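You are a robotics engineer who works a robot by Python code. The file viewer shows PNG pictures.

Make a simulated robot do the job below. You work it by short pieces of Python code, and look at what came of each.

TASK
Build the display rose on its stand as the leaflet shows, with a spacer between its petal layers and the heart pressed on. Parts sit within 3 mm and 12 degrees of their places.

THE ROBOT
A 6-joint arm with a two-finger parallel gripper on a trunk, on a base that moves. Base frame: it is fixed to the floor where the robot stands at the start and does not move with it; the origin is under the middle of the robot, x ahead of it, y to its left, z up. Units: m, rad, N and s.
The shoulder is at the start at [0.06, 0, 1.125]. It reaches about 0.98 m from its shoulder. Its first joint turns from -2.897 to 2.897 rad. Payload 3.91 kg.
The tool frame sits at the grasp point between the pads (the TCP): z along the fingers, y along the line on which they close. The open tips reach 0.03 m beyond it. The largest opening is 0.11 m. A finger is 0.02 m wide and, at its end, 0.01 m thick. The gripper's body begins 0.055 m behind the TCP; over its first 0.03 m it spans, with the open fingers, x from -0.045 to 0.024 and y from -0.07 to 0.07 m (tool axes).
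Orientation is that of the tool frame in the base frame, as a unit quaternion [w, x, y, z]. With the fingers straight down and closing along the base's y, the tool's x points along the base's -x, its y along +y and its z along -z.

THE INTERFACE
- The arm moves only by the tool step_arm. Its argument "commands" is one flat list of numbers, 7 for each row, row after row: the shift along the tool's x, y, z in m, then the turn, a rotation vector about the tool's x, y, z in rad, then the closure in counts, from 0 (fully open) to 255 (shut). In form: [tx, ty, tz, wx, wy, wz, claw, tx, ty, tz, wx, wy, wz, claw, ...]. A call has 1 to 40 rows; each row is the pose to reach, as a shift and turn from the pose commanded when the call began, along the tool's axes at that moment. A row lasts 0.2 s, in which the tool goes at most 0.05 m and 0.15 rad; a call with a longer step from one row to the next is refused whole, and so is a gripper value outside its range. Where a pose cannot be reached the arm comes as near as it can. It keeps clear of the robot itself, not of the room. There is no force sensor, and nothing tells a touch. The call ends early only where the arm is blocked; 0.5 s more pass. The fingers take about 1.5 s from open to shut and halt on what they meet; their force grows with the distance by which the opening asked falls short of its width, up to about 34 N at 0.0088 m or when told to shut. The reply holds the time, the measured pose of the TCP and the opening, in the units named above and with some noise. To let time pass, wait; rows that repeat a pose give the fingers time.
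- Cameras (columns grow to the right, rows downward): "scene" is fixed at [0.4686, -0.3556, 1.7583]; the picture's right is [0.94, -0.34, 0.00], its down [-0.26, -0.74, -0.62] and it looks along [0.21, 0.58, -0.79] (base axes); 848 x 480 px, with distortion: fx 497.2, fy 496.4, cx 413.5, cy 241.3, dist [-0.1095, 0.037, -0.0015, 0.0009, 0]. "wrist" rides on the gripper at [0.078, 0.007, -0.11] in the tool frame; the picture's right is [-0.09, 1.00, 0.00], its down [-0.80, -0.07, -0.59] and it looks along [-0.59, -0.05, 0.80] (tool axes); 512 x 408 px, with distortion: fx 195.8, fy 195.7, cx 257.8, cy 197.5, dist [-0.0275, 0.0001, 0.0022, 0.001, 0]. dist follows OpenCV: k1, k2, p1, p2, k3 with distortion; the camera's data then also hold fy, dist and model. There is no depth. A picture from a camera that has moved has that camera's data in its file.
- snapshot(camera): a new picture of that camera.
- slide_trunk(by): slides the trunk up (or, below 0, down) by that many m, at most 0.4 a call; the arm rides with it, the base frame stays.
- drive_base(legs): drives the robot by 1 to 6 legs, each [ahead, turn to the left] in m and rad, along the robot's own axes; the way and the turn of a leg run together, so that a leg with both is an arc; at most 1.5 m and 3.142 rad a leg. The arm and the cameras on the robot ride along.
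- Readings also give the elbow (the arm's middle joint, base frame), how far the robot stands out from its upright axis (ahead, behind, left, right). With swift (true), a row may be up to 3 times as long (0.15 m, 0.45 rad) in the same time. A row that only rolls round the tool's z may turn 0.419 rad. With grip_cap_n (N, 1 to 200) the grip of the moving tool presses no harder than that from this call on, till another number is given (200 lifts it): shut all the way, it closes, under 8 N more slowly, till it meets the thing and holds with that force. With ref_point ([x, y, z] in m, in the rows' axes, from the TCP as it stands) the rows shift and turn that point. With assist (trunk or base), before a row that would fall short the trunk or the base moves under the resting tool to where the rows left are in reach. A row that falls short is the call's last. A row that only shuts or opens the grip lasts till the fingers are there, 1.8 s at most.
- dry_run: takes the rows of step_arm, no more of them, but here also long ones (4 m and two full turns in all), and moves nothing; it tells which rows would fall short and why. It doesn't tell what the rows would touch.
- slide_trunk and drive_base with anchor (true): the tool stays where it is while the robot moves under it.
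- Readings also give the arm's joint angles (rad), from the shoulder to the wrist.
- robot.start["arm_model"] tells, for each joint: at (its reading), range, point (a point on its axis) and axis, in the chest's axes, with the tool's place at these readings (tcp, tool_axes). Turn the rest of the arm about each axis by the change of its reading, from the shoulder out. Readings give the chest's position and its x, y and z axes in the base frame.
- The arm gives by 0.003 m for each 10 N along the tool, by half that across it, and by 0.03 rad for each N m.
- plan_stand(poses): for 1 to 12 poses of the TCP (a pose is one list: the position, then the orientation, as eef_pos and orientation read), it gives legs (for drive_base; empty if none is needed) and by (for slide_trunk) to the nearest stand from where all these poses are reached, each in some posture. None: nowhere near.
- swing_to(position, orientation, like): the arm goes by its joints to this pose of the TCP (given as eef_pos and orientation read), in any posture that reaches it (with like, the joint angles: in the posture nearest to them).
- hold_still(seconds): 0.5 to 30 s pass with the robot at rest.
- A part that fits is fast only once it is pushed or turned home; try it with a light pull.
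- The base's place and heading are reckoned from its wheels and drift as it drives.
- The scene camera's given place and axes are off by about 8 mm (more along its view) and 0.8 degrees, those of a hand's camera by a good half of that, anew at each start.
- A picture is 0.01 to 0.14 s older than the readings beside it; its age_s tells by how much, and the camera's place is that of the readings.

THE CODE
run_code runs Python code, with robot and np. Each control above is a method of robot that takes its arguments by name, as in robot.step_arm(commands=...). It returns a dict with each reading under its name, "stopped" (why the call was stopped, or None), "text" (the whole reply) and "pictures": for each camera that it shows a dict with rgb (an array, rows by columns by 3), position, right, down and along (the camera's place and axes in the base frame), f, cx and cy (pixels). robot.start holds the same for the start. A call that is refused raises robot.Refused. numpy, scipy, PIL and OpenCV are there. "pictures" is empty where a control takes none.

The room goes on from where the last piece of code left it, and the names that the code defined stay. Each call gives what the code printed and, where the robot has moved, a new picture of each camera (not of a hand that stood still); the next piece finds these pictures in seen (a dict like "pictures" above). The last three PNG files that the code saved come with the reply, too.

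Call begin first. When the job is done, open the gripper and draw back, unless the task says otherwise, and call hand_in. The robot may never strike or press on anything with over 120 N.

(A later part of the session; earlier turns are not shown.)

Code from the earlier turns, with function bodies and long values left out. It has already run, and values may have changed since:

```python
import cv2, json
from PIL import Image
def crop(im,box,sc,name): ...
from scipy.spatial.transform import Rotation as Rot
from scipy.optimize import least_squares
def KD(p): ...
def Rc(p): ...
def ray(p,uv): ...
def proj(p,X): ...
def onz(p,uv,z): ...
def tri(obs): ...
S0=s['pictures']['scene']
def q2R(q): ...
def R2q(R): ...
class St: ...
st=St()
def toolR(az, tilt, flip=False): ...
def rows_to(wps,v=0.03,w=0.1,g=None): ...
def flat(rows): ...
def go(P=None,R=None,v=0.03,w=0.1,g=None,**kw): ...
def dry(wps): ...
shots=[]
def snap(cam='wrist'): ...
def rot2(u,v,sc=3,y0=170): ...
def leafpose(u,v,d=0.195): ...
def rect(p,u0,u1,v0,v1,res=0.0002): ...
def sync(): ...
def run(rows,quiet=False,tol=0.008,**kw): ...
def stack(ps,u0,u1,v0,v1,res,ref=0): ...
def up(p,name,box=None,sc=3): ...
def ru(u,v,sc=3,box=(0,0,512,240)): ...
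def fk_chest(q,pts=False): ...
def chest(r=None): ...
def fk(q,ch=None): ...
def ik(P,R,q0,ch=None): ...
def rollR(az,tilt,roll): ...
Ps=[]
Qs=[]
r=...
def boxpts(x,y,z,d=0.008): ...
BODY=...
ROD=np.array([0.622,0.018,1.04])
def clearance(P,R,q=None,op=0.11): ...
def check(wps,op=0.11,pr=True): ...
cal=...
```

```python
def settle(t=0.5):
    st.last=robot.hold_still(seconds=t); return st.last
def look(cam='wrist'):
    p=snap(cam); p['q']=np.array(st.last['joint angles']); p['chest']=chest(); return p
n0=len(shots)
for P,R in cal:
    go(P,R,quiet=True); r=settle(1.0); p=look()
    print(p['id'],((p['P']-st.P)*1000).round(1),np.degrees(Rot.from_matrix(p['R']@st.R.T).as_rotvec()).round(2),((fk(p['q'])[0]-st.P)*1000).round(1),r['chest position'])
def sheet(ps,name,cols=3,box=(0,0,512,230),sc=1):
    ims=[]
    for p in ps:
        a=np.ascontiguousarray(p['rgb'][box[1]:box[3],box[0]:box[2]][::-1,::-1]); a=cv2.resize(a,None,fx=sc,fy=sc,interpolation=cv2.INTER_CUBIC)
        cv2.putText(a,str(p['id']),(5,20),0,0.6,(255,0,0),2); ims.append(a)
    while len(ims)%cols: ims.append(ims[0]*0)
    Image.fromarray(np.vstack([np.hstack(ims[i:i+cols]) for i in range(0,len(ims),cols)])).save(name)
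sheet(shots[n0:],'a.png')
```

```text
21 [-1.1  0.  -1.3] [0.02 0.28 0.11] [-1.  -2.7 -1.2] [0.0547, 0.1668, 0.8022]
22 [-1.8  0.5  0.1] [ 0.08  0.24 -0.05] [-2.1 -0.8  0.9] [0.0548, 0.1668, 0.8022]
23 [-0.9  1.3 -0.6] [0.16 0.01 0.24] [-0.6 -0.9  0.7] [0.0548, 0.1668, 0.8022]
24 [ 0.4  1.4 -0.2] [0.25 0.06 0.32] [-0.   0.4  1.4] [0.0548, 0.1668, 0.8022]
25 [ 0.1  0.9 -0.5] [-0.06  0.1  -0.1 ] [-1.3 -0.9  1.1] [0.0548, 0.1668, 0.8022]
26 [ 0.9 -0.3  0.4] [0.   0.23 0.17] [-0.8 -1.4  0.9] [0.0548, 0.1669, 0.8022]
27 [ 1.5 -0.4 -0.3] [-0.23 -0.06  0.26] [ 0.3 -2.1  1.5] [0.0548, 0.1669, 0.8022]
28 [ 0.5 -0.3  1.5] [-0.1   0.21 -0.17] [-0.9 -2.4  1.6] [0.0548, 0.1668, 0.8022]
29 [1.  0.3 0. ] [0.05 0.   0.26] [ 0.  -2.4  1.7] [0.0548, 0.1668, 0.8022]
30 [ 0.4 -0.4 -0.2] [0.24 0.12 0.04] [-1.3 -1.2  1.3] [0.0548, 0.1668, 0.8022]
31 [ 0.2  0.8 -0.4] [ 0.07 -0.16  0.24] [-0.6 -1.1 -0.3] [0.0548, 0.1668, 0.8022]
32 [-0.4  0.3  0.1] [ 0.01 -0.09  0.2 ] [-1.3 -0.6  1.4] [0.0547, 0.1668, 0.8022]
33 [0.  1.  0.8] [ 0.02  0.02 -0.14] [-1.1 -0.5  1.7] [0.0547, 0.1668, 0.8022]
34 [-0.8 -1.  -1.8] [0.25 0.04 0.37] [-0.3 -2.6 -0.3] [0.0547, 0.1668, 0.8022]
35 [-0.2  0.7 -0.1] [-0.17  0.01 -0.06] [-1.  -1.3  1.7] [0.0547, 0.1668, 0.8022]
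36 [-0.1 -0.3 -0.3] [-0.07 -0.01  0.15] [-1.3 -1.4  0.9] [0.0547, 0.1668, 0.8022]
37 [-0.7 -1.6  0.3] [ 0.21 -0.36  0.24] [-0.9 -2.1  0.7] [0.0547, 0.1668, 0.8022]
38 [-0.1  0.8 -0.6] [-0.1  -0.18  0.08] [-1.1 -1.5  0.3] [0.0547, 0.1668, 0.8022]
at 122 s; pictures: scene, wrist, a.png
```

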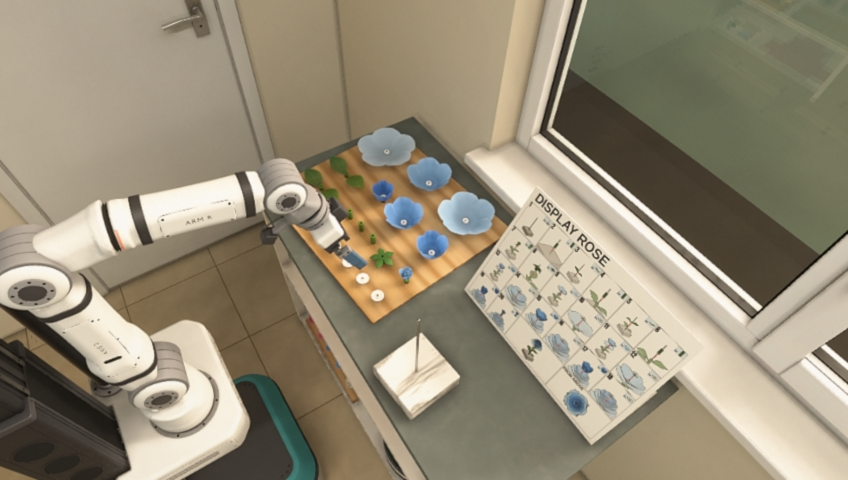

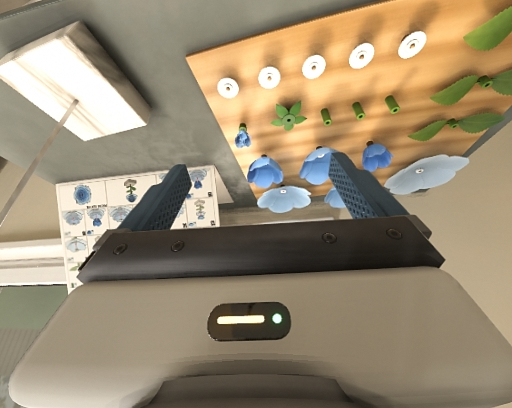

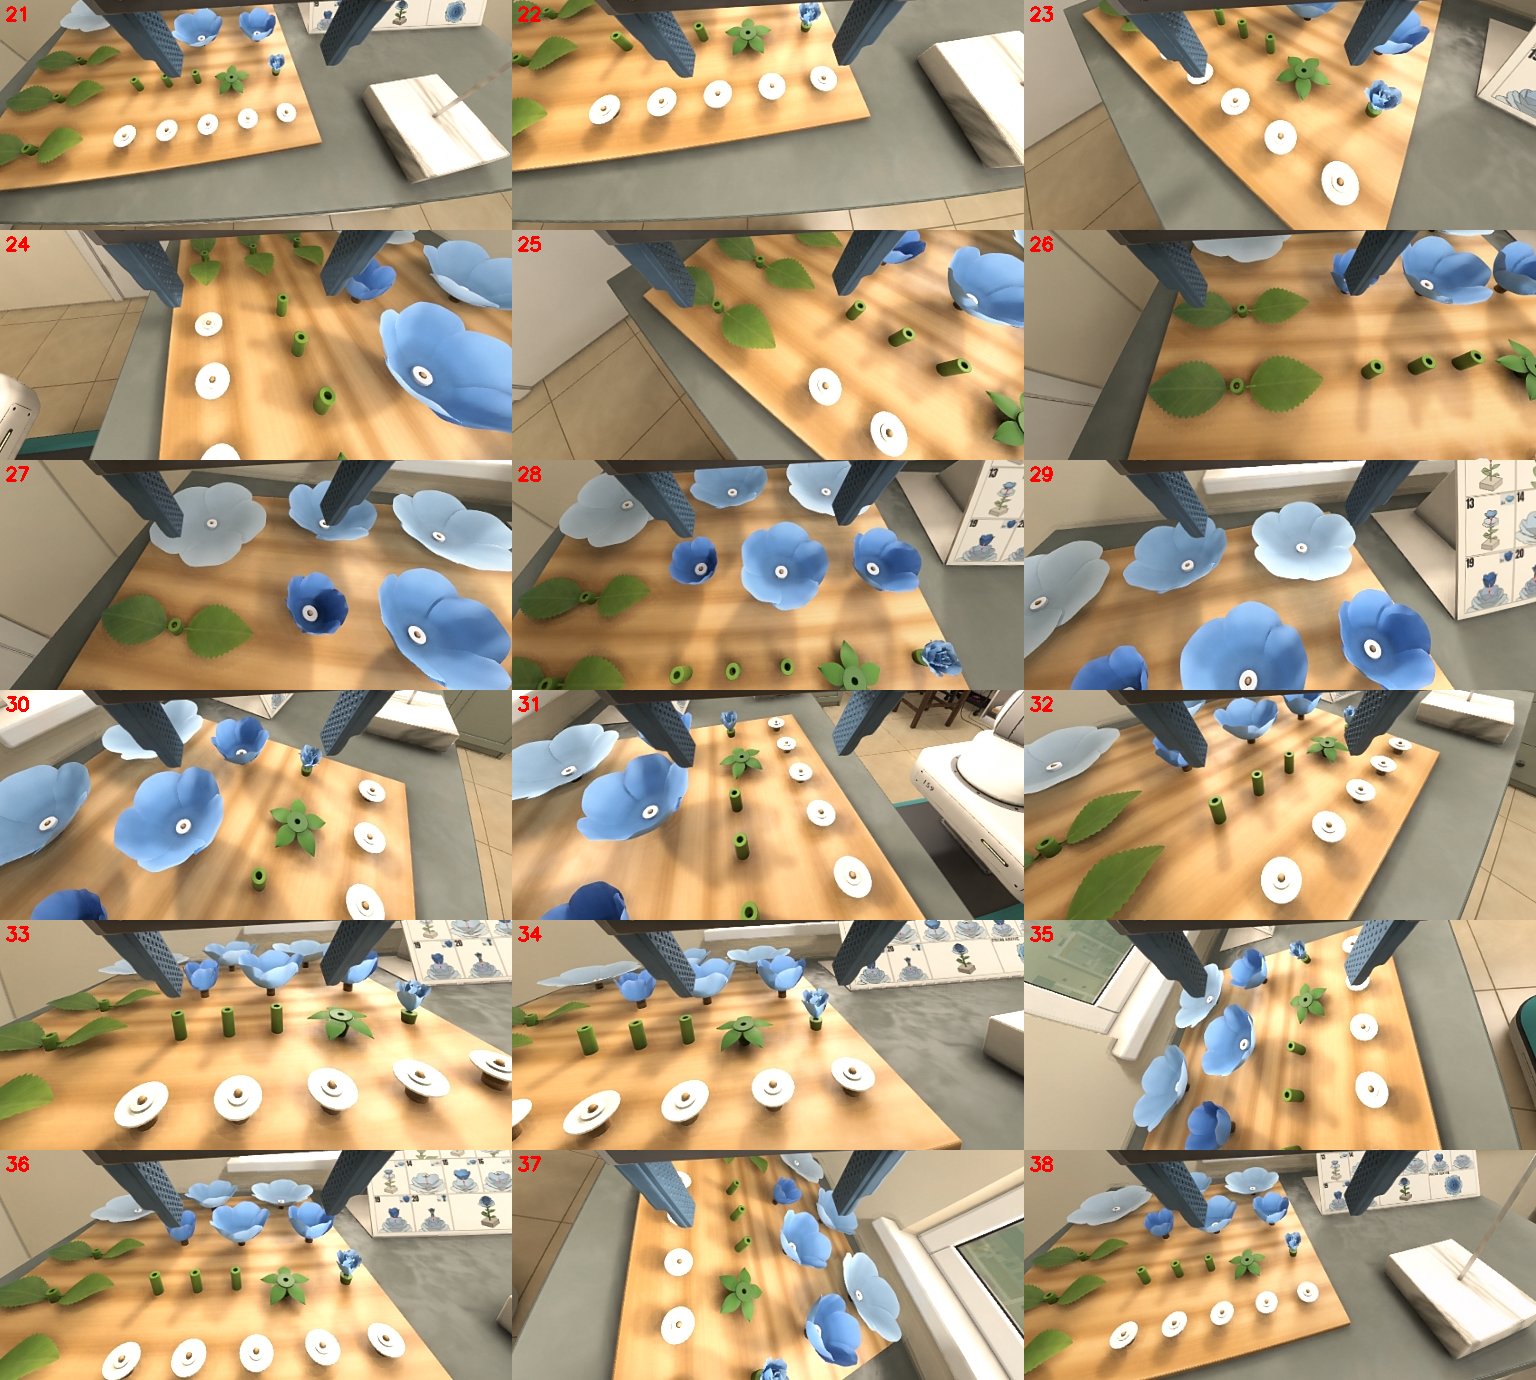

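```python
import scipy.ndimage as ndi
# nominal hand-eye from the replies
HE_t=np.mean([(p['position']-p['P'])@p['R'] for p in shots[21:39]],0)
HE_R=Rot.from_matrix([p['R'].T@Rc(p) for p in shots[21:39]]).mean().as_matrix()
HE0=(HE_t.copy(),HE_R.copy());print(HE_t,HE_R)
def setcam(p,P=None,R=None):
    P=p['cP'] if P is None else P;R=p['cR'] if R is None else R
    M=R@HE_R;p['position']=P+R@HE_t;p['right'],p['down'],p['along']=M.T;p['tP']=P;p['tR']=R;return p
for p in shots[21:39]: setcam(p)
def su(i,u,v):
    k=i-21;return shots[i],(511-(u-512*(k%3)),229-(v-230*(k//3)))
LM={}
for n,o in dict(s1=[(22,824,77),(23,1340,182),(30,372,790)],s2=[(22,772,86),(23,1280,136),(30,370,836)],s3=[(22,718,93),(23,1235,101),(31,800,771)],s4=[(22,662,100),(24,212,379),(32,1329,825)],s5=[(22,605,108),(24,208,323),(25,825,385)],
 T1=[(24,283,297),(26,1377,366),(31,749,912)],T2=[(24,301,336),(26,1428,361),(31,740,840)],T3=[(24,327,397),(26,1474,358),(31,735,793)],cal=[(22,748,32),(23,1303,67),(30,297,821)],
 P1=[(27,211,523),(28,627,504),(32,1054,766)],P2=[(28,826,491),(29,1301,547)],P3=[(28,732,492),(29,1187,564),(30,48,823)],P4=[(28,781,571),(29,1248,680),(30,183,826)],P5=[(28,872,568),(29,1373,649)],P6=[(27,310,613),(28,700,568)],
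 L1=[(25,716,303),(21,28,146),(33,48,1037)],L2=[(26,1236,384),(25,760,259)],L3=[(26,1240,309),(27,173,625)]).items():
    X,e=tri([su(*a) for a in o]);LM[n]=X;print(n,X,e)
```

```text
[ 0.0783  0.0071 -0.1096] [[-0.0882 -0.8007 -0.5925]
 [ 0.9961 -0.0709 -0.0525]
 [ 0.     -0.5949  0.8038]]
s1 [0.601  0.2165 0.7989] [0.0024, 0.0008, 0.0028]
s2 [0.5818 0.2733 0.7986] [0.0013, 0.0007, 0.0019]
s3 [0.5642 0.3295 0.7983] [0.0009, 0.0008, 0.0001]
s4 [0.545  0.3838 0.7989] [0.0028, 0.0027, 0.0012]
s5 [0.5268 0.4357 0.8043] [0.0018, 0.0018, 0.0003]
T1 [0.6068 0.4718 0.809 ] [0.0016, 0.0043, 0.0035]
T2 [0.6231 0.4228 0.8085] [0.0015, 0.0042, 0.0034]
T3 [0.6392 0.3721 0.805 ] [0.0017, 0.0038, 0.0023]
cal [0.6443 0.3156 0.8075] [0.0019, 0.0017, 0.0029]
P1 [0.7611 0.6626 0.8056] [0.0013, 0.0016, 0.0007]
P2 [0.8522 0.3589 0.8258] [0.0007, 0.0007]
P3 [0.8287 0.5085 0.8072] [0.0008, 0.0005, 0.0008]
P4 [0.7214 0.4028 0.8089] [0.0012, 0.0008, 0.0017]
P5 [0.7462 0.2985 0.8233] [0.0004, 0.0004]
P6 [0.6979 0.4991 0.8086] [0.0016, 0.0016]
L1 [0.4963 0.5288 0.8391] [0.0212, 0.0129, 0.0318]
L2 [0.5598 0.5935 0.7971] [0.0025, 0.0025]
L3 [0.6305 0.6194 0.8028] [0.0002, 0.0002]
at 122 s; pictures: none, as the robot has not moved
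```

```python
LM['L1']=np.array([0.484,0.568,0.80]);LM['P2']=np.array([0.878,0.36,0.806]);LM['P5']=np.array([0.757,0.292,0.806])
def gripmask():
    m=np.zeros((408,512),np.uint8)
    cv2.fillPoly(m,[np.array([(0,300),(75,262),(95,235),(118,228),(150,183),(176,160),(190,162),(195,185),(184,226),(350,216),(326,175),(330,149),(347,150),(380,178),(410,212),(440,240),(450,262),(512,300),(512,408),(0,408)])],1);return m>0
GM=gripmask()
def plane_patch(p,X,half,res,z=None):
    g=np.arange(-half,half+res/2,res);U,V=np.meshgrid(g,-g)
    W=np.stack([X[0]+U,X[1]+V,np.full_like(U,X[2] if z is None else z)],-1)
    uv=proj(p,W.reshape(-1,3)).reshape(U.shape+(2,)).astype(np.float32)
    im=cv2.remap(p['rgb'],uv[...,0],uv[...,1],cv2.INTER_CUBIC)
    return im,W,uv
def detect(p,n,X,tol=0.008):
    d=X-p['position']
    if d@p['along']<0.04 or np.linalg.norm(d)>0.42 or -d[2]/np.linalg.norm(d)<0.5: return None
    uv=proj(p,X)[0]
    if not(6<uv[0]<506 and 6<uv[1]<240) or GM[int(uv[1]),int(uv[0])]: return None
    res=0.0002;im,W,UV=plane_patch(p,X,0.028 if n[0]=='s' else 0.018,res);f=im.astype(float)
    if n[0] in 'sP':
        wh=f.min(2) if n[0]=='s' else f[...,0]
        c=wh.shape[0]//2
        hi=np.percentile(wh[c-50:c+50,c-50:c+50],92);lo=np.percentile(wh,20);m=wh>(hi+lo)/2
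        if n[0]=='s': m=ndi.binary_closing(m,iterations=4)
        m=ndi.binary_fill_holes(m);r0=(0.0135,0.019) if n[0]=='s' else (0.005,0.009)
    else:
        gq=f[...,1];c=gq.shape[0]//2;green=(f[...,1]>f[...,0]*1.05)
        if green.sum()<300: return None
        lo=np.percentile(gq[c-45:c+45,c-45:c+45],1.5);hi=np.percentile(gq[green],85);m=gq<lo+0.45*(hi-lo);r0=(0.0017,0.0038)
    lab,k=ndi.label(m);best=None
    for j in range(1,k+1):
        mm=lab==j;a=mm.sum();r=np.sqrt(a/np.pi)*res
        if not r0[0]<r<r0[1]: continue
        Xc=W[mm].mean(0);ev=np.linalg.eigvalsh(np.cov(W[mm][:,:2].T));e=np.sqrt(ev[1]/ev[0]);fill=a*res**2/(4*np.pi*np.sqrt(ev[0]*ev[1]))
        if e>1.3 or fill<0.96 or np.linalg.norm(Xc-X)>tol: continue
        if UV[mm].min()<0.5 or UV[mm][:,0].max()>510.5: continue
        if best is None or np.linalg.norm(Xc-X)<best[0]: best=(np.linalg.norm(Xc-X),proj(p,Xc)[0],r)
    return None if best is None else best[1:]
def BA(ids,obs,fitHE=True,sp=0.0005,sr=0.0015,spx=0.25):
    global HE_t,HE_R
    names=sorted({o[1] for o in obs});ni={n:i for i,n in enumerate(names)};ii={i:k for k,i in enumerate(ids)}
    K,D=KD(shots[ids[0]]);oi=np.array([ii[o[0]] for o in obs]);on=np.array([ni[o[1]] for o in obs]);ouv=np.array([o[2] for o in obs])
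    cP=np.array([shots[i]['cP'] for i in ids]);cR=np.array([shots[i]['cR'] for i in ids]);N=len(ids);t0,R0=HE0 if fitHE else (HE_t,HE_R)
    def unpack(x):
        t=t0+x[:3];R=R0@Rot.from_rotvec(x[3:6]).as_matrix();d=x[6:6+6*N].reshape(N,6)
        return t,R,cP+d[:,:3],Rot.from_rotvec(d[:,3:]).as_matrix()@cR,x[6+6*N:].reshape(-1,3),d
    def f(x):
        t,R,P,Rr,X,d=unpack(x);C=P+Rr@t;M=Rr@R
        Xc=np.einsum('ni,nij->nj',X[on]-C[oi],M[oi]);uv=cv2.projectPoints(Xc,np.zeros(3),np.zeros(3),K,D)[0][:,0]
        return np.r_[((uv-ouv)/spx).ravel(),(d[:,:3]/sp).ravel(),(d[:,3:]/sr).ravel(),x[:3]/(0.005 if fitHE else 1e-6),x[3:6]/(0.01 if fitHE else 1e-6)]
    x0=np.r_[HE_t-t0,Rot.from_matrix(R0.T@HE_R).as_rotvec(),np.zeros(6*N),np.array([LM[n] for n in names]).ravel()]
    o=least_squares(f,x0,loss='soft_l1',f_scale=2,x_scale=0.001,max_nfev=60)
    t,R,P,Rr,X,d=unpack(o.x);HE_t,HE_R=t,R
    for n in names: LM[n]=X[ni[n]].copy()
    for k,i in enumerate(ids): setcam(shots[i],P[k],Rr[k])
    res=f(o.x)[:2*len(obs)].reshape(-1,2)*spx
    cov=np.linalg.inv(o.jac.T@o.jac)
    print('n',len(obs),'rms px',np.sqrt((res**2).mean()).round(3),'HE',o.x[:6],'sd',np.sqrt(np.diag(cov))[:6],'pose sd',d.std(0))
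    return res,d
ids=list(range(21,39))
for it,tol in enumerate([0.009,0.006,0.003]):
    obs=[]
    for i in ids:
        for n,X in LM.items():
            r=detect(shots[i],n,X,tol)
            if r is not None: obs.append((i,n,r[0],r[1]))
    cnt={n:sum(o[1]==n for o in obs) for n in LM};obs=[o for o in obs if cnt[o[1]]>=2]
    res,d=BA(ids,obs)
for n in LM: print(n,LM[n],cnt[n],np.mean([o[3] for o in obs if o[1]==n] or [0]).round(4))
print((d*1000).round(1))
```

```text
n 114 rms px 0.096 HE [-0.0053 -0.0013  0.0018  0.0062  0.0058 -0.0094] sd [0.0004 0.0003 0.0006 0.0013 0.0013 0.0013] pose sd [0.0004 0.0005 0.0004 0.0009 0.0005 0.0016]
n 127 rms px 0.091 HE [-0.0054 -0.0013  0.0018  0.0062  0.0059 -0.0096] sd [0.0003 0.0003 0.0006 0.0012 0.0012 0.0011] pose sd [0.0004 0.0005 0.0004 0.0009 0.0006 0.0016]
n 127 rms px 0.092 HE [-0.0054 -0.0013  0.0017  0.0062  0.0059 -0.0096] sd [0.0003 0.0003 0.0006 0.0012 0.0012 0.0011] pose sd [0.0004 0.0005 0.0004 0.0009 0.0006 0.0016]
s1 [0.6035 0.22   0.8037] 8 0.0148
s2 [0.5847 0.2749 0.8037] 11 0.0148
s3 [0.5656 0.3295 0.8035] 11 0.0147
s4 [0.5468 0.3844 0.8031] 11 0.0147
s5 [0.528  0.4392 0.8028] 8 0.0147
T1 [0.6069 0.4718 0.8153] 11 0.0026
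T2 [0.6232 0.4244 0.8154] 11 0.0026
T3 [0.6395 0.3772 0.8155] 14 0.0026
cal [0.6448 0.3155 0.8096] 12 0.0026
P1 [0.7624 0.6611 0.8058] 3 0.0077
P2 [0.8734 0.358  0.8059] 4 0.0076
P3 [0.8314 0.5083 0.8057] 3 0.0077
P4 [0.7261 0.4017 0.8054] 8 0.0076
P5 [0.7571 0.2933 0.8093] 2 0.0074
P6 [0.7029 0.4996 0.8054] 2 0.0075
L1 [0.484  0.5671 0.8011] 2 0.0025
L2 [0.56   0.5931 0.8013] 3 0.0023
L3 [0.6355 0.6194 0.8008] 3 0.0025
[[-0.  -0.6 -1.1 -2.   0.2 -0.5]
 [-0.6  0.8 -0.1  0.9  0.7 -1.3]
 [ 0.2  0.3 -0.  -0.4 -0.   0.8]
 [ 0.3  1.   0.2  0.7 -0.2  1.4]
 [-1.2  0.1  0.1  0.2  0.7 -1.7]
 [-0.1 -0.3 -0.1 -0.1  0.8  0.3]
 [ 0.4 -0.7  0.2 -1.5 -0.4  1.2]
 [-0.1 -0.6  0.3 -0.9  0.9 -3. ]
 [ 0.4  0.2  0.5  0.5 -0.7 -0. ]
 [ 0.2  0.4  0.1  0.8 -0.3 -1.5]
 [ 0.3 -0.1 -0.5 -0.6 -0.2  0.8]
 [-0.   0.4  0.3 -0.5 -0.3  2.2]
 [-0.4  0.   0.4  1.8  0.9 -3.9]
 [ 0.2 -1.1 -0.5 -0.5  0.2  0.2]
 [ 0.  -0.2  0.2 -0.1 -0.4 -0.4]
 [-0.4 -0.1 -0.6 -1.1  0.2  1.5]
 [-0.1  0.1  0.1  0.2  0.   1.5]
 [ 0.6  0.3  0.  -0.1 -1.4  0.5]]
at 122 s; pictures: none, as the robot has not moved
```

```python
sc=[snap('scene') for i in range(6)]
SA=dict(sc[0]);SA['rgb']=np.mean([p['rgb'] for p in sc],0).round().astype(np.uint8)
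print(np.std([p['rgb'].astype(float) for p in sc],0).mean())
def centroid(im,uv,rad,fn):
    x0,y0=int(round(uv[0]))-rad,int(round(uv[1]))-rad;a=fn(im[y0:y0+2*rad+1,x0:x0+2*rad+1].astype(float))
    a=cv2.resize(a,None,fx=8,fy=8,interpolation=cv2.INTER_CUBIC);m=ndi.binary_fill_holes(a>(np.percentile(a,97)+np.percentile(a,25))/2)
    lab,k=ndi.label(m);m=lab==lab[a.shape[0]//2,a.shape[1]//2];yy,xx=np.nonzero(m)
    return np.array([x0+(xx.mean()+.5)/8-.5,y0+(yy.mean()+.5)/8-.5])
so={}
for n,uv in dict(s1=(377.5,295.5),s2=(362.5,278.5),s3=(348.5,262),s4=(335,246),s5=(322,231)).items(): so[n]=centroid(S0['rgb'],uv,9,lambda a:a.min(2))
for n,uv in dict(P1=(386.5,151.5),P2=(465.5,220.5),P3=(428.5,183),P4=(403.5,222),P5=(431.5,252.5)).items(): so[n]=centroid(S0['rgb'],uv,5,lambda a:a[...,0])
SC0=(S0['position'].copy(),Rc(S0))
def mkscene(x):
    p=dict(S0);p['position']=SC0[0]+x[:3];M=Rot.from_rotvec(x[3:]).as_matrix()@SC0[1];p['right'],p['down'],p['along']=M.T;return p
def fs(x):
    p=mkscene(x);return np.r_[np.concatenate([(proj(p,LM[n])[0]-so[n])/(0.2 if n!='P5' else 2) for n in so]),x[:3]/0.012,x[3:]/0.015]
o=least_squares(fs,np.zeros(6),x_scale=0.001);print(o.x,o.fun.round(1));SCx=o.x;SCN=mkscene(o.x)
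print('rod base',tri([(SCN,(416.5,372)),su(21,435,116),su(38,1460,1279)]))
up(shots[38],'a.png');crop(S0['rgb'],(360,300,480,430),8,'b.png')
```

```text
0.663441007817937
[ 0.0062  0.0071 -0.0072 -0.0143 -0.0121  0.0075] [ 0.   0.1  0.2 -0.6 -0.3 -0.   0.1  0.5 -0.4  0.3  0.2 -0.1 -0.5  0.1 -0.2  0.1  0.8 -0.4 -0.4 -0.7  0.5  0.6 -0.6 -1.  -0.8  0.5]
rod base (array([0.6235, 0.014 , 0.8199]), [0.0001, 0.0005, 0.0005])
at 122 s; pictures: a.png, b.png
```

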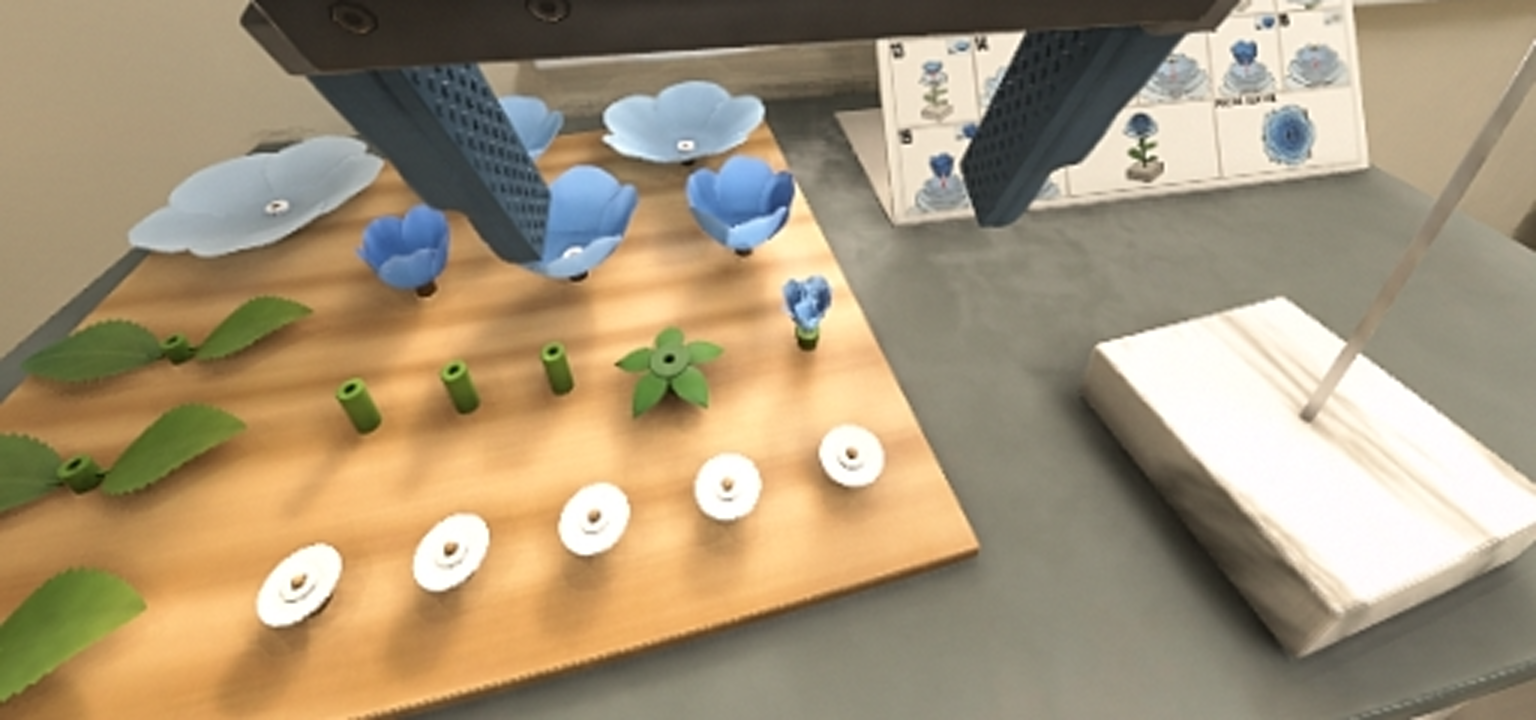

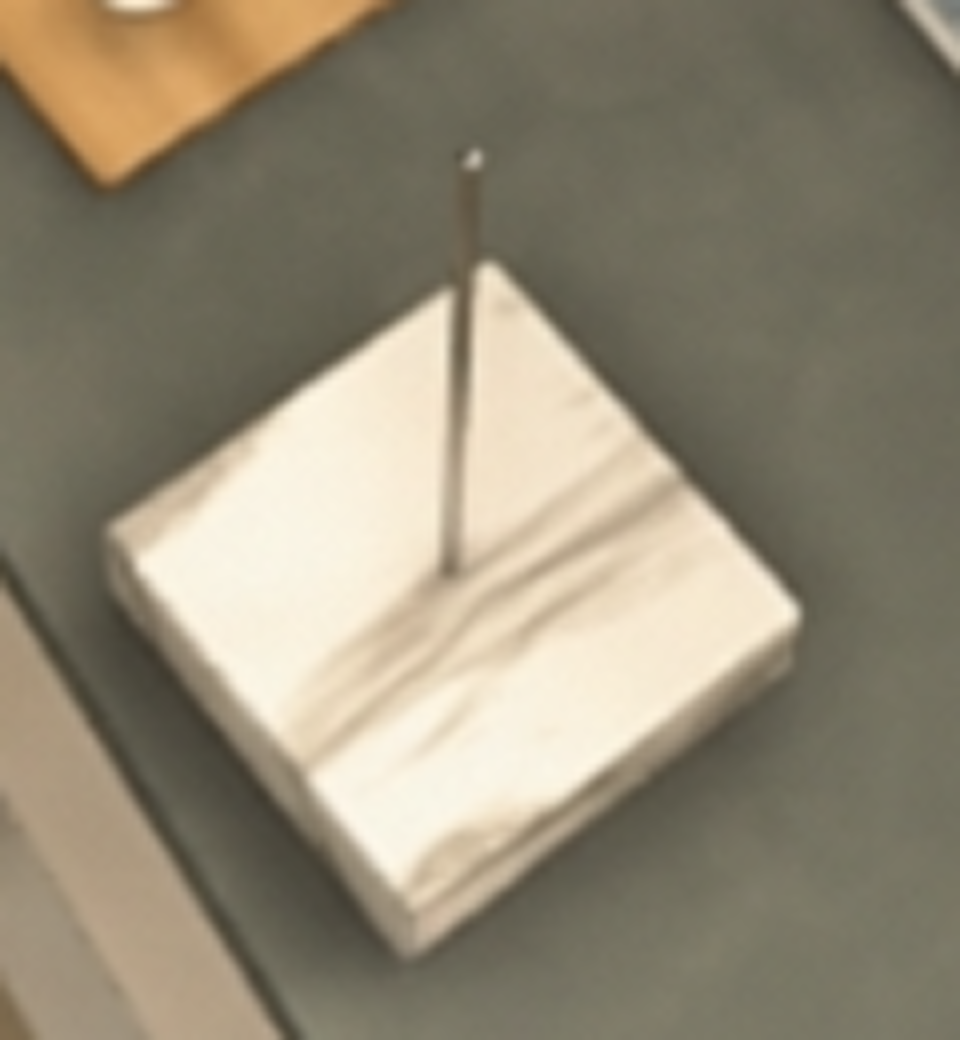

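```python
o_,d_=ray(SCN,(418.5,319.2))
t=((np.array([0.6235,0.014])-o_[:2])@d_[:2])/(d_[:2]@d_[:2]);print(o_+t*d_)
for uv in [(372.5,366),(420.8,332),(460,376),(411,413)]: print(onz(SCN,uv,0.82))
ROD=np.array([0.6235,0.014,(o_+t*d_)[2]])
def tp(az,tilt,pt,at=(0,0,0.02),roll=0):
    R=rollR(az,tilt,roll);return (np.array(pt)-R@np.array(at),R)
rp=[([0.56,0.16,1.1],toolR(0,25)),tp(-15,0,ROD,(0.01,0,0.055)),tp(-15,40,ROD,(0.02,0,0.03)),tp(-70,40,ROD,(0.02,0,0.03)),tp(-70,10,ROD,(0.02,0,0.05)),tp(10,10,ROD,(0.02,0,0.05)),tp(70,10,ROD,(0.02,0,0.05)),tp(70,40,ROD,(0.02,0,0.03)),tp(25,40,ROD,(0.02,0,0.03))]
check(rp)
```

```text
[0.6222 0.0145 1.0369]
[0.5445 0.0541 0.82  ]
[0.6614 0.0947 0.82  ]
[ 0.7018 -0.0219  0.82  ]
[ 0.586  -0.0607  0.82  ]
{'body_rod': 0.085, 'body_z': 1.057, 'fing_rod': 0.032, 'fing_z': 0.989, 'arm_rod': 0.167, 'dq': np.float64(0.18), 'err': np.float64(0.0), 'j6': np.float64(0.84)} [ 0.77  0.1   0.    1.48  0.61  1.18 -1.09]
at 122 s; pictures: none, as the robot has not moved
```

```python
n0=len(shots)
go(*rp[0],quiet=True)
for P,R in rp[1:]:
    go(P,R,quiet=True); r=settle(0.8); p=setcam(look())
    print(p['id'],((p['P']-st.P)*1000).round(1),np.degrees(Rot.from_matrix(p['R']@st.R.T).as_rotvec()).round(2))
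RS=shots[n0:]
def virt(p,X,half,res,upv=(0,0,1)):
    d=X-p['position'];d/=np.linalg.norm(d);r=np.cross(d,upv);r/=np.linalg.norm(r);u=np.cross(r,d)
    g=np.arange(-half,half+res/2,res);U,V=np.meshgrid(g,-g);W=X+U[...,None]*r+V[...,None]*u
    uv=proj(p,W.reshape(-1,3)).reshape(U.shape+(2,)).astype(np.float32)
    return cv2.remap(p['rgb'],uv[...,0],uv[...,1],cv2.INTER_CUBIC),W
def tile(ims,name,cols=4):
    ims=list(ims)
    while len(ims)%cols: ims.append(ims[0]*0)
    Image.fromarray(np.vstack([np.hstack(ims[i:i+cols]) for i in range(0,len(ims),cols)])).save(name)
def cross(im):
    im=im.copy();c=im.shape[0]//2
    for a in (0,-1):
        im[c,:12]=im[c,-12:]=(255,0,0);im[:12,c]=im[-12:,c]=(255,0,0)
    im[c-1:c+2,c-1:c+2]=(255,0,0);return im
tile([cross(virt(p,ROD,0.018,0.0001)[0]) for p in RS],'a.png');sheet(RS,'b.png')
```

```text
45 [ 0.6  0.7 -2.8] [0.01 0.11 0.3 ]
46 [-0.4 -0.2 -2.3] [0.01 0.02 0.21]
47 [ 1.1  1.1 -0.2] [0.03 0.01 0.02]
48 [ 1.1 -0.1 -0.5] [-0.07  0.11  0.09]
49 [ 0.8 -0.9 -0.4] [0.04 0.09 0.03]
50 [-1.1 -1.1 -0.9] [-0.06 -0.13  0.05]
51 [-0.5  0.4 -2. ] [0.17 0.1  0.11]
52 [-0.  -0.6  1.2] [0.19 0.02 0.15]
at 147 s; pictures: scene, wrist, a.png, b.png
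```

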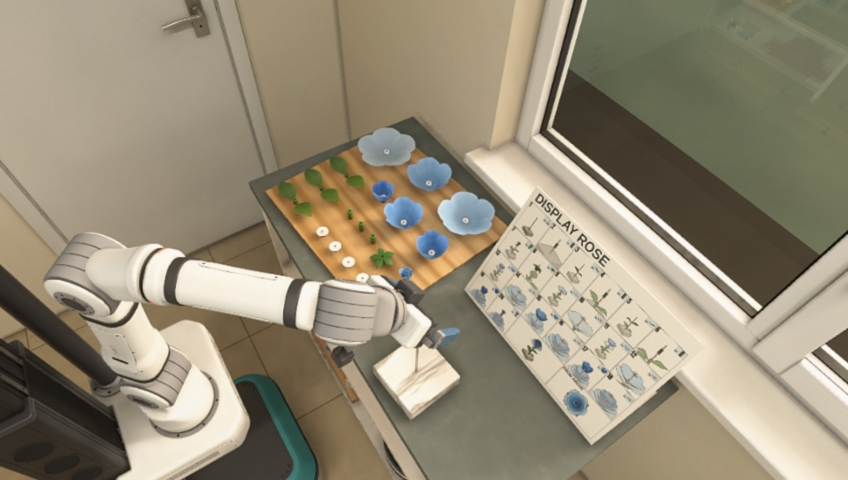

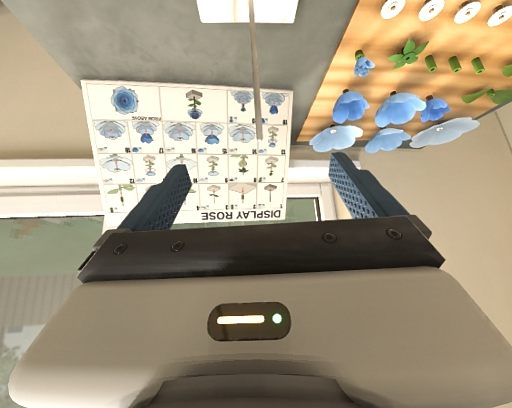

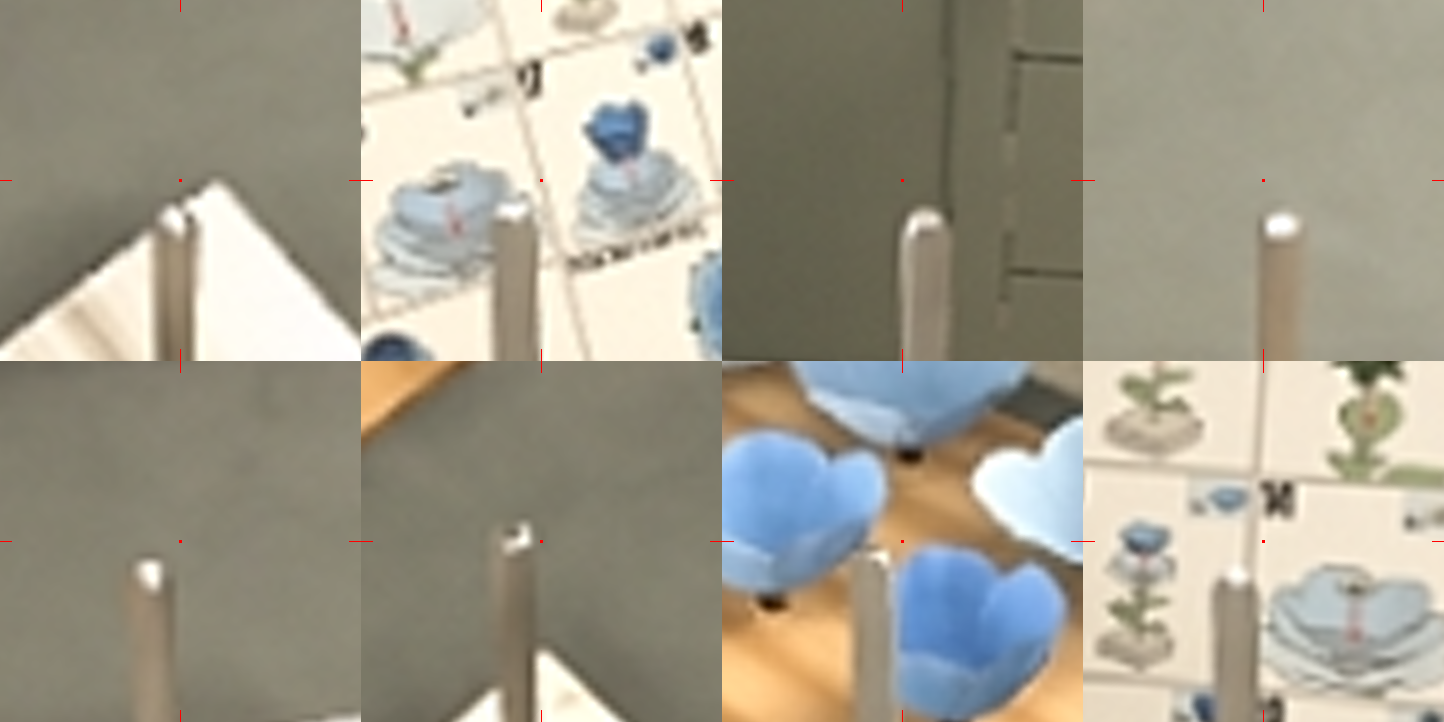

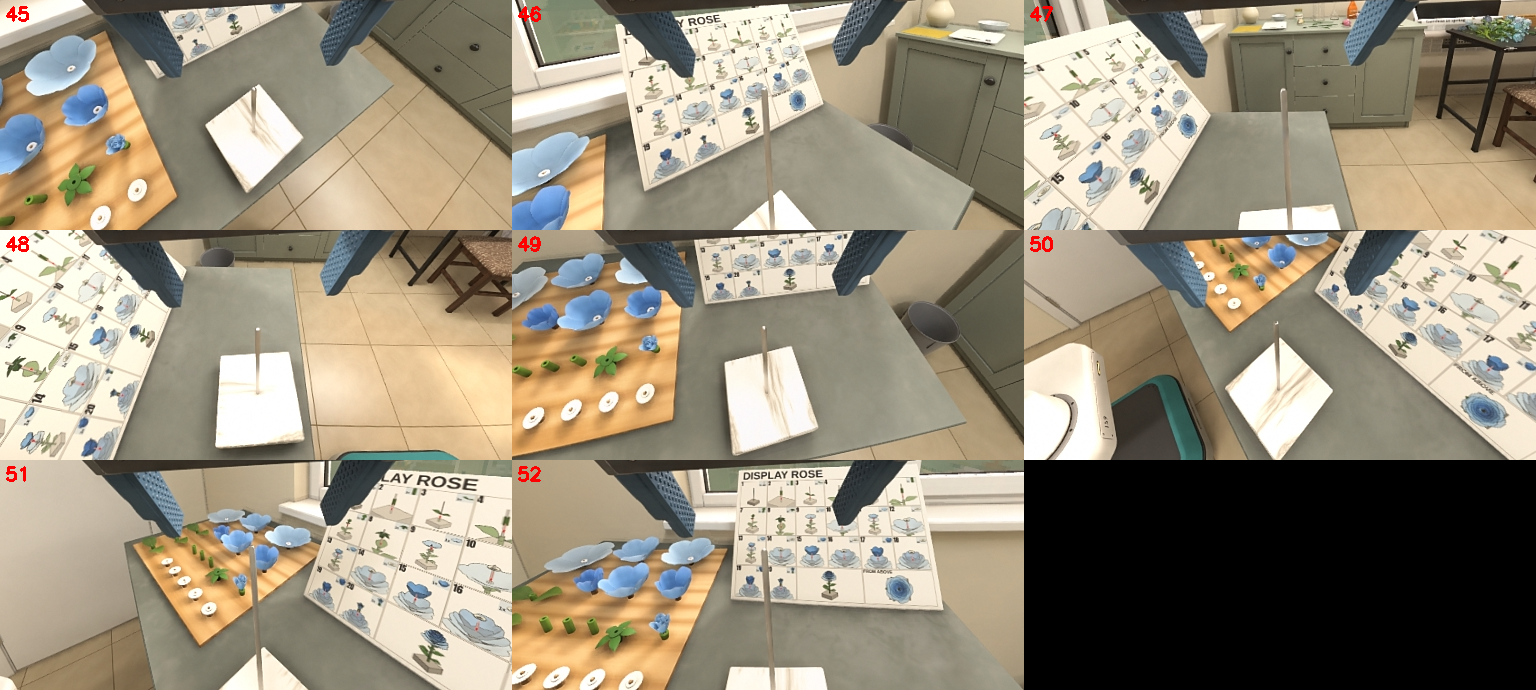

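```python
cs=[(175,224),(516,222),(926,228),(1281,229),(151,580),(515,541),(875,568),(1236,587)]
ob=[]
for k,(p,(u,v)) in enumerate(zip(RS,cs)):
    W=virt(p,ROD,0.018,0.0001)[1];X=W[v-361*(k//4),u-361*(k%4)];ob.append((p,proj(p,X)[0]))
X,e=tri(ob);print(X,e)
for p,uv in ob:
    o,d=ray(p,uv);print(p['id'],((o+d*((X-o)@d)-X)*1000).round(1))
ROD=X+[0,0,0.0023];print(ROD)
for i,n in [(33,'a.png'),(34,'b.png')]: up(shots[i],n,(60,110,460,230),4)
up(shots[32],'c.png',(200,110,512,230),5)
```

```text
[0.6211 0.0164 1.0331] [0.0009, 0.0011, 0.0008, 0.0005, 0.0003, 0.0009, 0.0004, 0.0008]
45 [-0.5 -0.8 -0.1]
46 [0.6 0.8 0.6]
47 [-0.7 -0.2  0. ]
48 [-0.2  0.4 -0.2]
49 [-0.2  0.3 -0.1]
50 [0.8 0.4 0.4]
51 [ 0.4 -0.2 -0. ]
52 [-0.1 -0.6 -0.6]
[0.6211 0.0164 1.0354]
at 147 s; pictures: a.png, b.png, c.png
```

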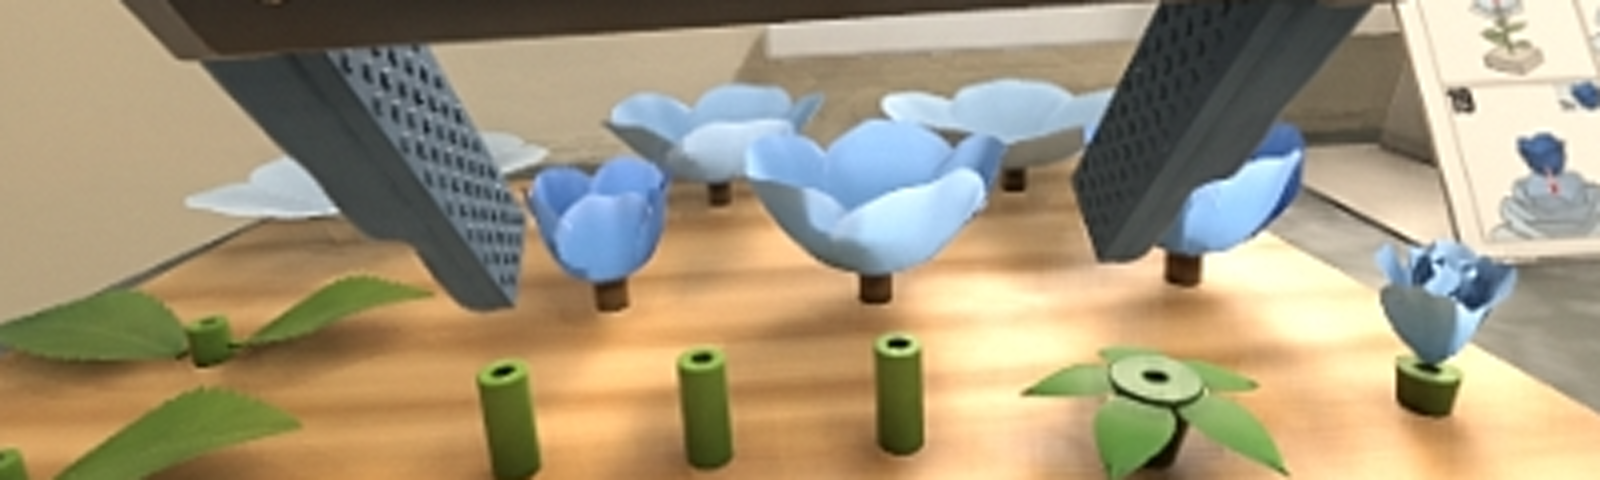

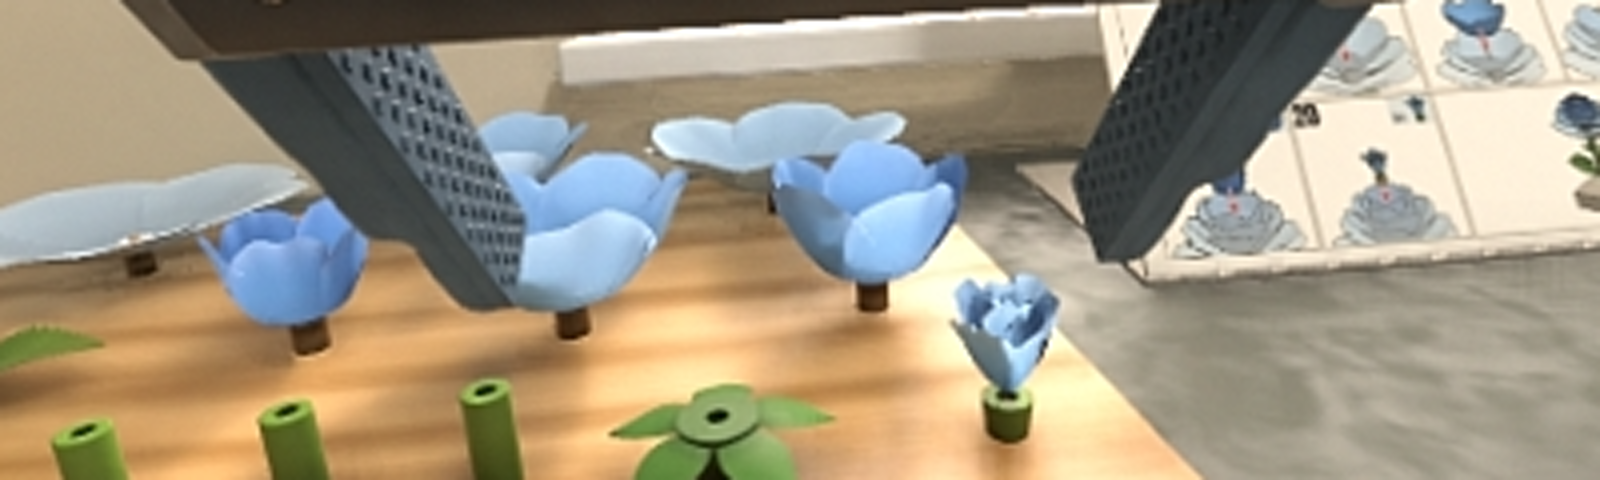

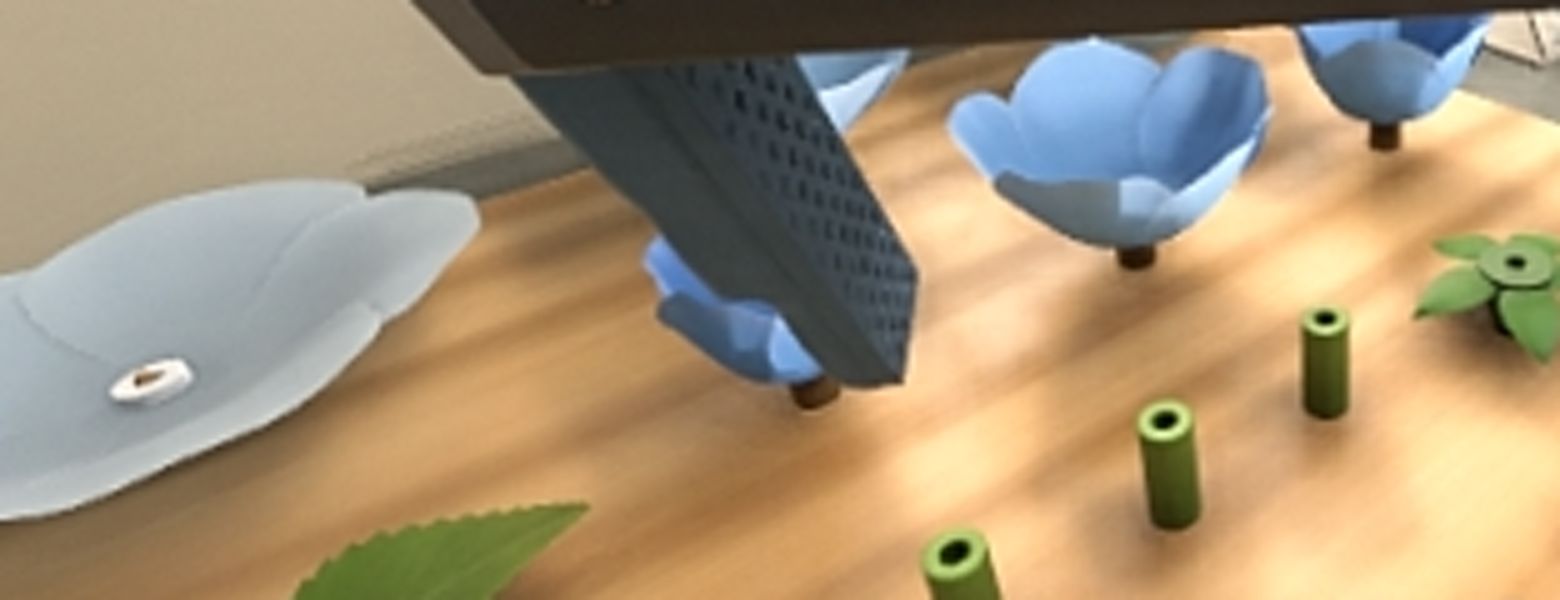

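```python
go(st.P+[0,0,0.05],quiet=True)
go([0.58,0.2,1.06],toolR(20,35),quiet=True)
go([0.60,0.37,0.93],toolR(19,35),quiet=True)
def grip(g,n=1,**kw):
    return run([(st.P,st.R,g)]*n,quiet=True,**kw)
FS=[]
for g in (128,200,255):
    grip(g);r=settle(0.6);print(g,r['opening']);FS.append(setcam(look()))
def tool_overlay(p,op,box=(190,120,330,240),sc=5):
    im=cv2.resize(p['rgb'][box[1]:box[3],box[0]:box[2]],None,fx=sc,fy=sc,interpolation=cv2.INTER_CUBIC)
    for sgn in (-1,1):
        for x in (-.01,0,.01):
            for z in (0.03,0.02,0.01,0,-0.01):
                uv=proj(p,p['tP']+p['tR']@np.array([x,sgn*op/2,z]))[0];c=((uv-box[:2]+.5)*sc-.5).round().astype(int);cv2.circle(im,(int(c[0]),int(c[1])),2,(255,0,0) if x else (255,255,0),-1)
    return im[::-1,::-1]
tile([tool_overlay(FS[0],0.055),tool_overlay(FS[1],0.0237),tool_overlay(FS[2],0),tool_overlay(RS[-1],0.11,(290,120,430,240))],'a.png',2)
```

```text
128 0.0544
200 0.0236
255 0.0
at 157 s; pictures: scene, wrist, a.png
```

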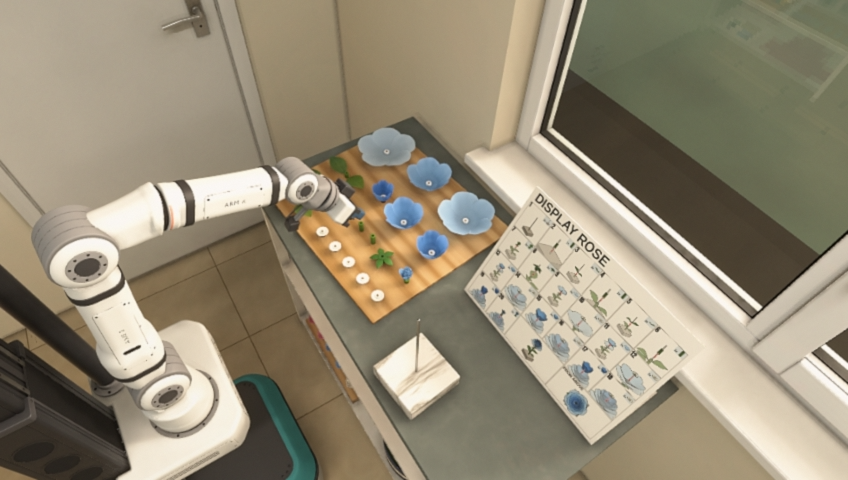

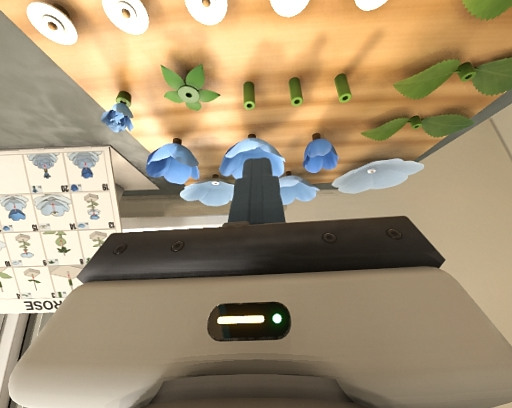

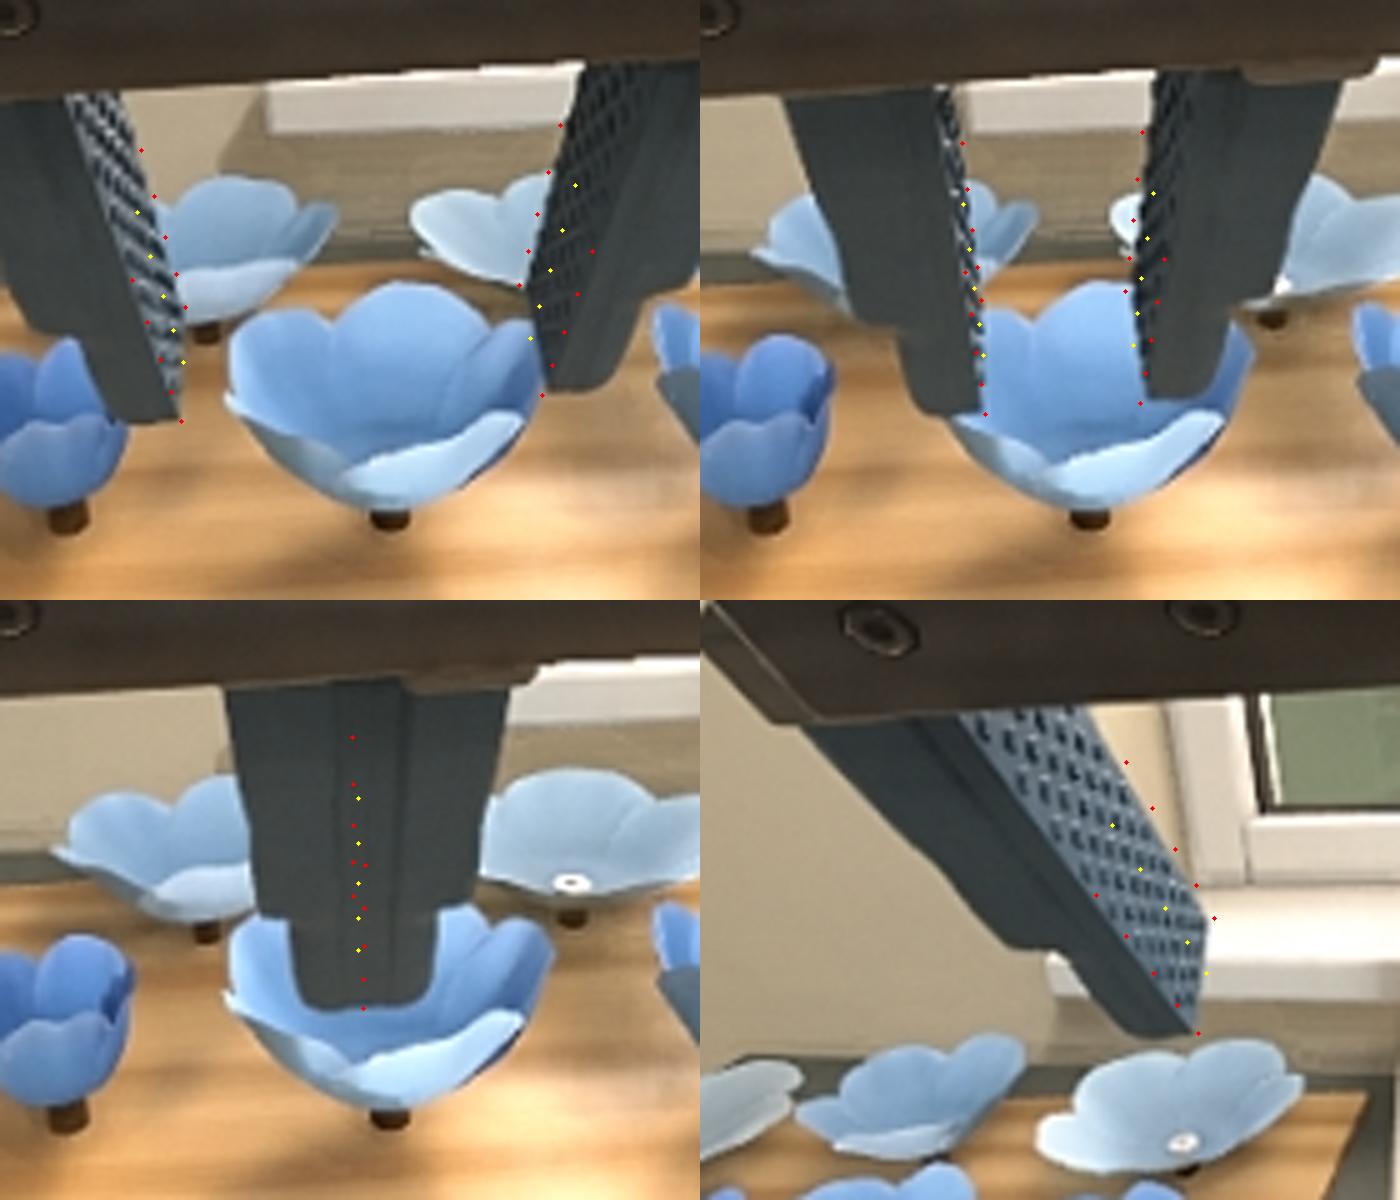

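```python
def localize(p,names=None,sp=0.0006,sr=0.0015,tol=0.004,pr=True):
    setcam(p);ob=[]
    for n in (names or LM):
        r=detect(p,n,LM[n],tol)
        if r is not None: ob.append((n,r[0]))
    def f(x):
        setcam(p,p['cP']+x[:3],Rot.from_rotvec(x[3:]).as_matrix()@p['cR'])
        return np.concatenate([(proj(p,LM[n])[0]-uv)/0.2 for n,uv in ob]+[x[:3]/sp,x[3:]/sr])
    o=least_squares(f,np.zeros(6),x_scale=0.001,loss='soft_l1',f_scale=2);r=f(o.x)
    if pr: print('loc',[n for n,_ in ob],(o.x*1000).round(1),'rms',(np.sqrt(np.mean(r[:-6]**2))*0.2).round(2) if ob else None)
    return o.x
def sideview(p,X,w,z0,z1,res=0.0002):
    d=X-p['position'];d[2]=0;d/=np.linalg.norm(d);r=np.cross(d,[0,0,1.])
    U,Z=np.meshgrid(np.arange(-w,w+res/2,res),np.arange(z1,z0,-res));W=np.r_[X[:2],0]+U[...,None]*r+Z[...,None]*np.array([0,0,1.])
    uv=proj(p,W.reshape(-1,3)).reshape(U.shape+(2,)).astype(np.float32)
    return cv2.remap(p['rgb'],uv[...,0],uv[...,1],cv2.INTER_CUBIC)
def cl(im):
    im=im.copy();im[::6,im.shape[1]//2]=(255,0,0);return im
tile([cl(sideview(p,ROD,0.015,0.81,1.045)) for p in RS+[shots[38],shots[21]]],'a.png',10)
ZB=0.7875
op2g=lambda o:float(np.clip(255*(1-o/0.11),0,255))
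grip(op2g(0.032))
G=np.array([0,0,0.02])
P,R=tp(19,40,np.r_[LM['T3'][:2],0.808],G);print(clearance(P,R,None,0.032))
go(P+[0,0,0.045],R,quiet=True);go(P+[0,0,0.02],R,v=0.01);settle();p=look();x=localize(p);up(p,'b.png',(100,60,412,230),4)
```

```text
{'body_rod': np.float64(0.26015425428917244), 'body_z': np.float64(0.8221745358447305), 'fing_rod': np.float64(0.31422020547770557), 'fing_z': np.float64(0.7939116794719449)}
t 159.7 pos [0.6257, 0.3722, 0.8446] err mm [-1.7 -0.8  1.3] deg [-0.    0.15  0.12] open 0.032 q [-0.12, 0.147, 0.0, 2.065, -0.073, 0.237, 0.094]
loc [] [0. 0. 0. 0. 0. 0.] rms None
at 160 s; pictures: scene, wrist, a.png, b.png
```

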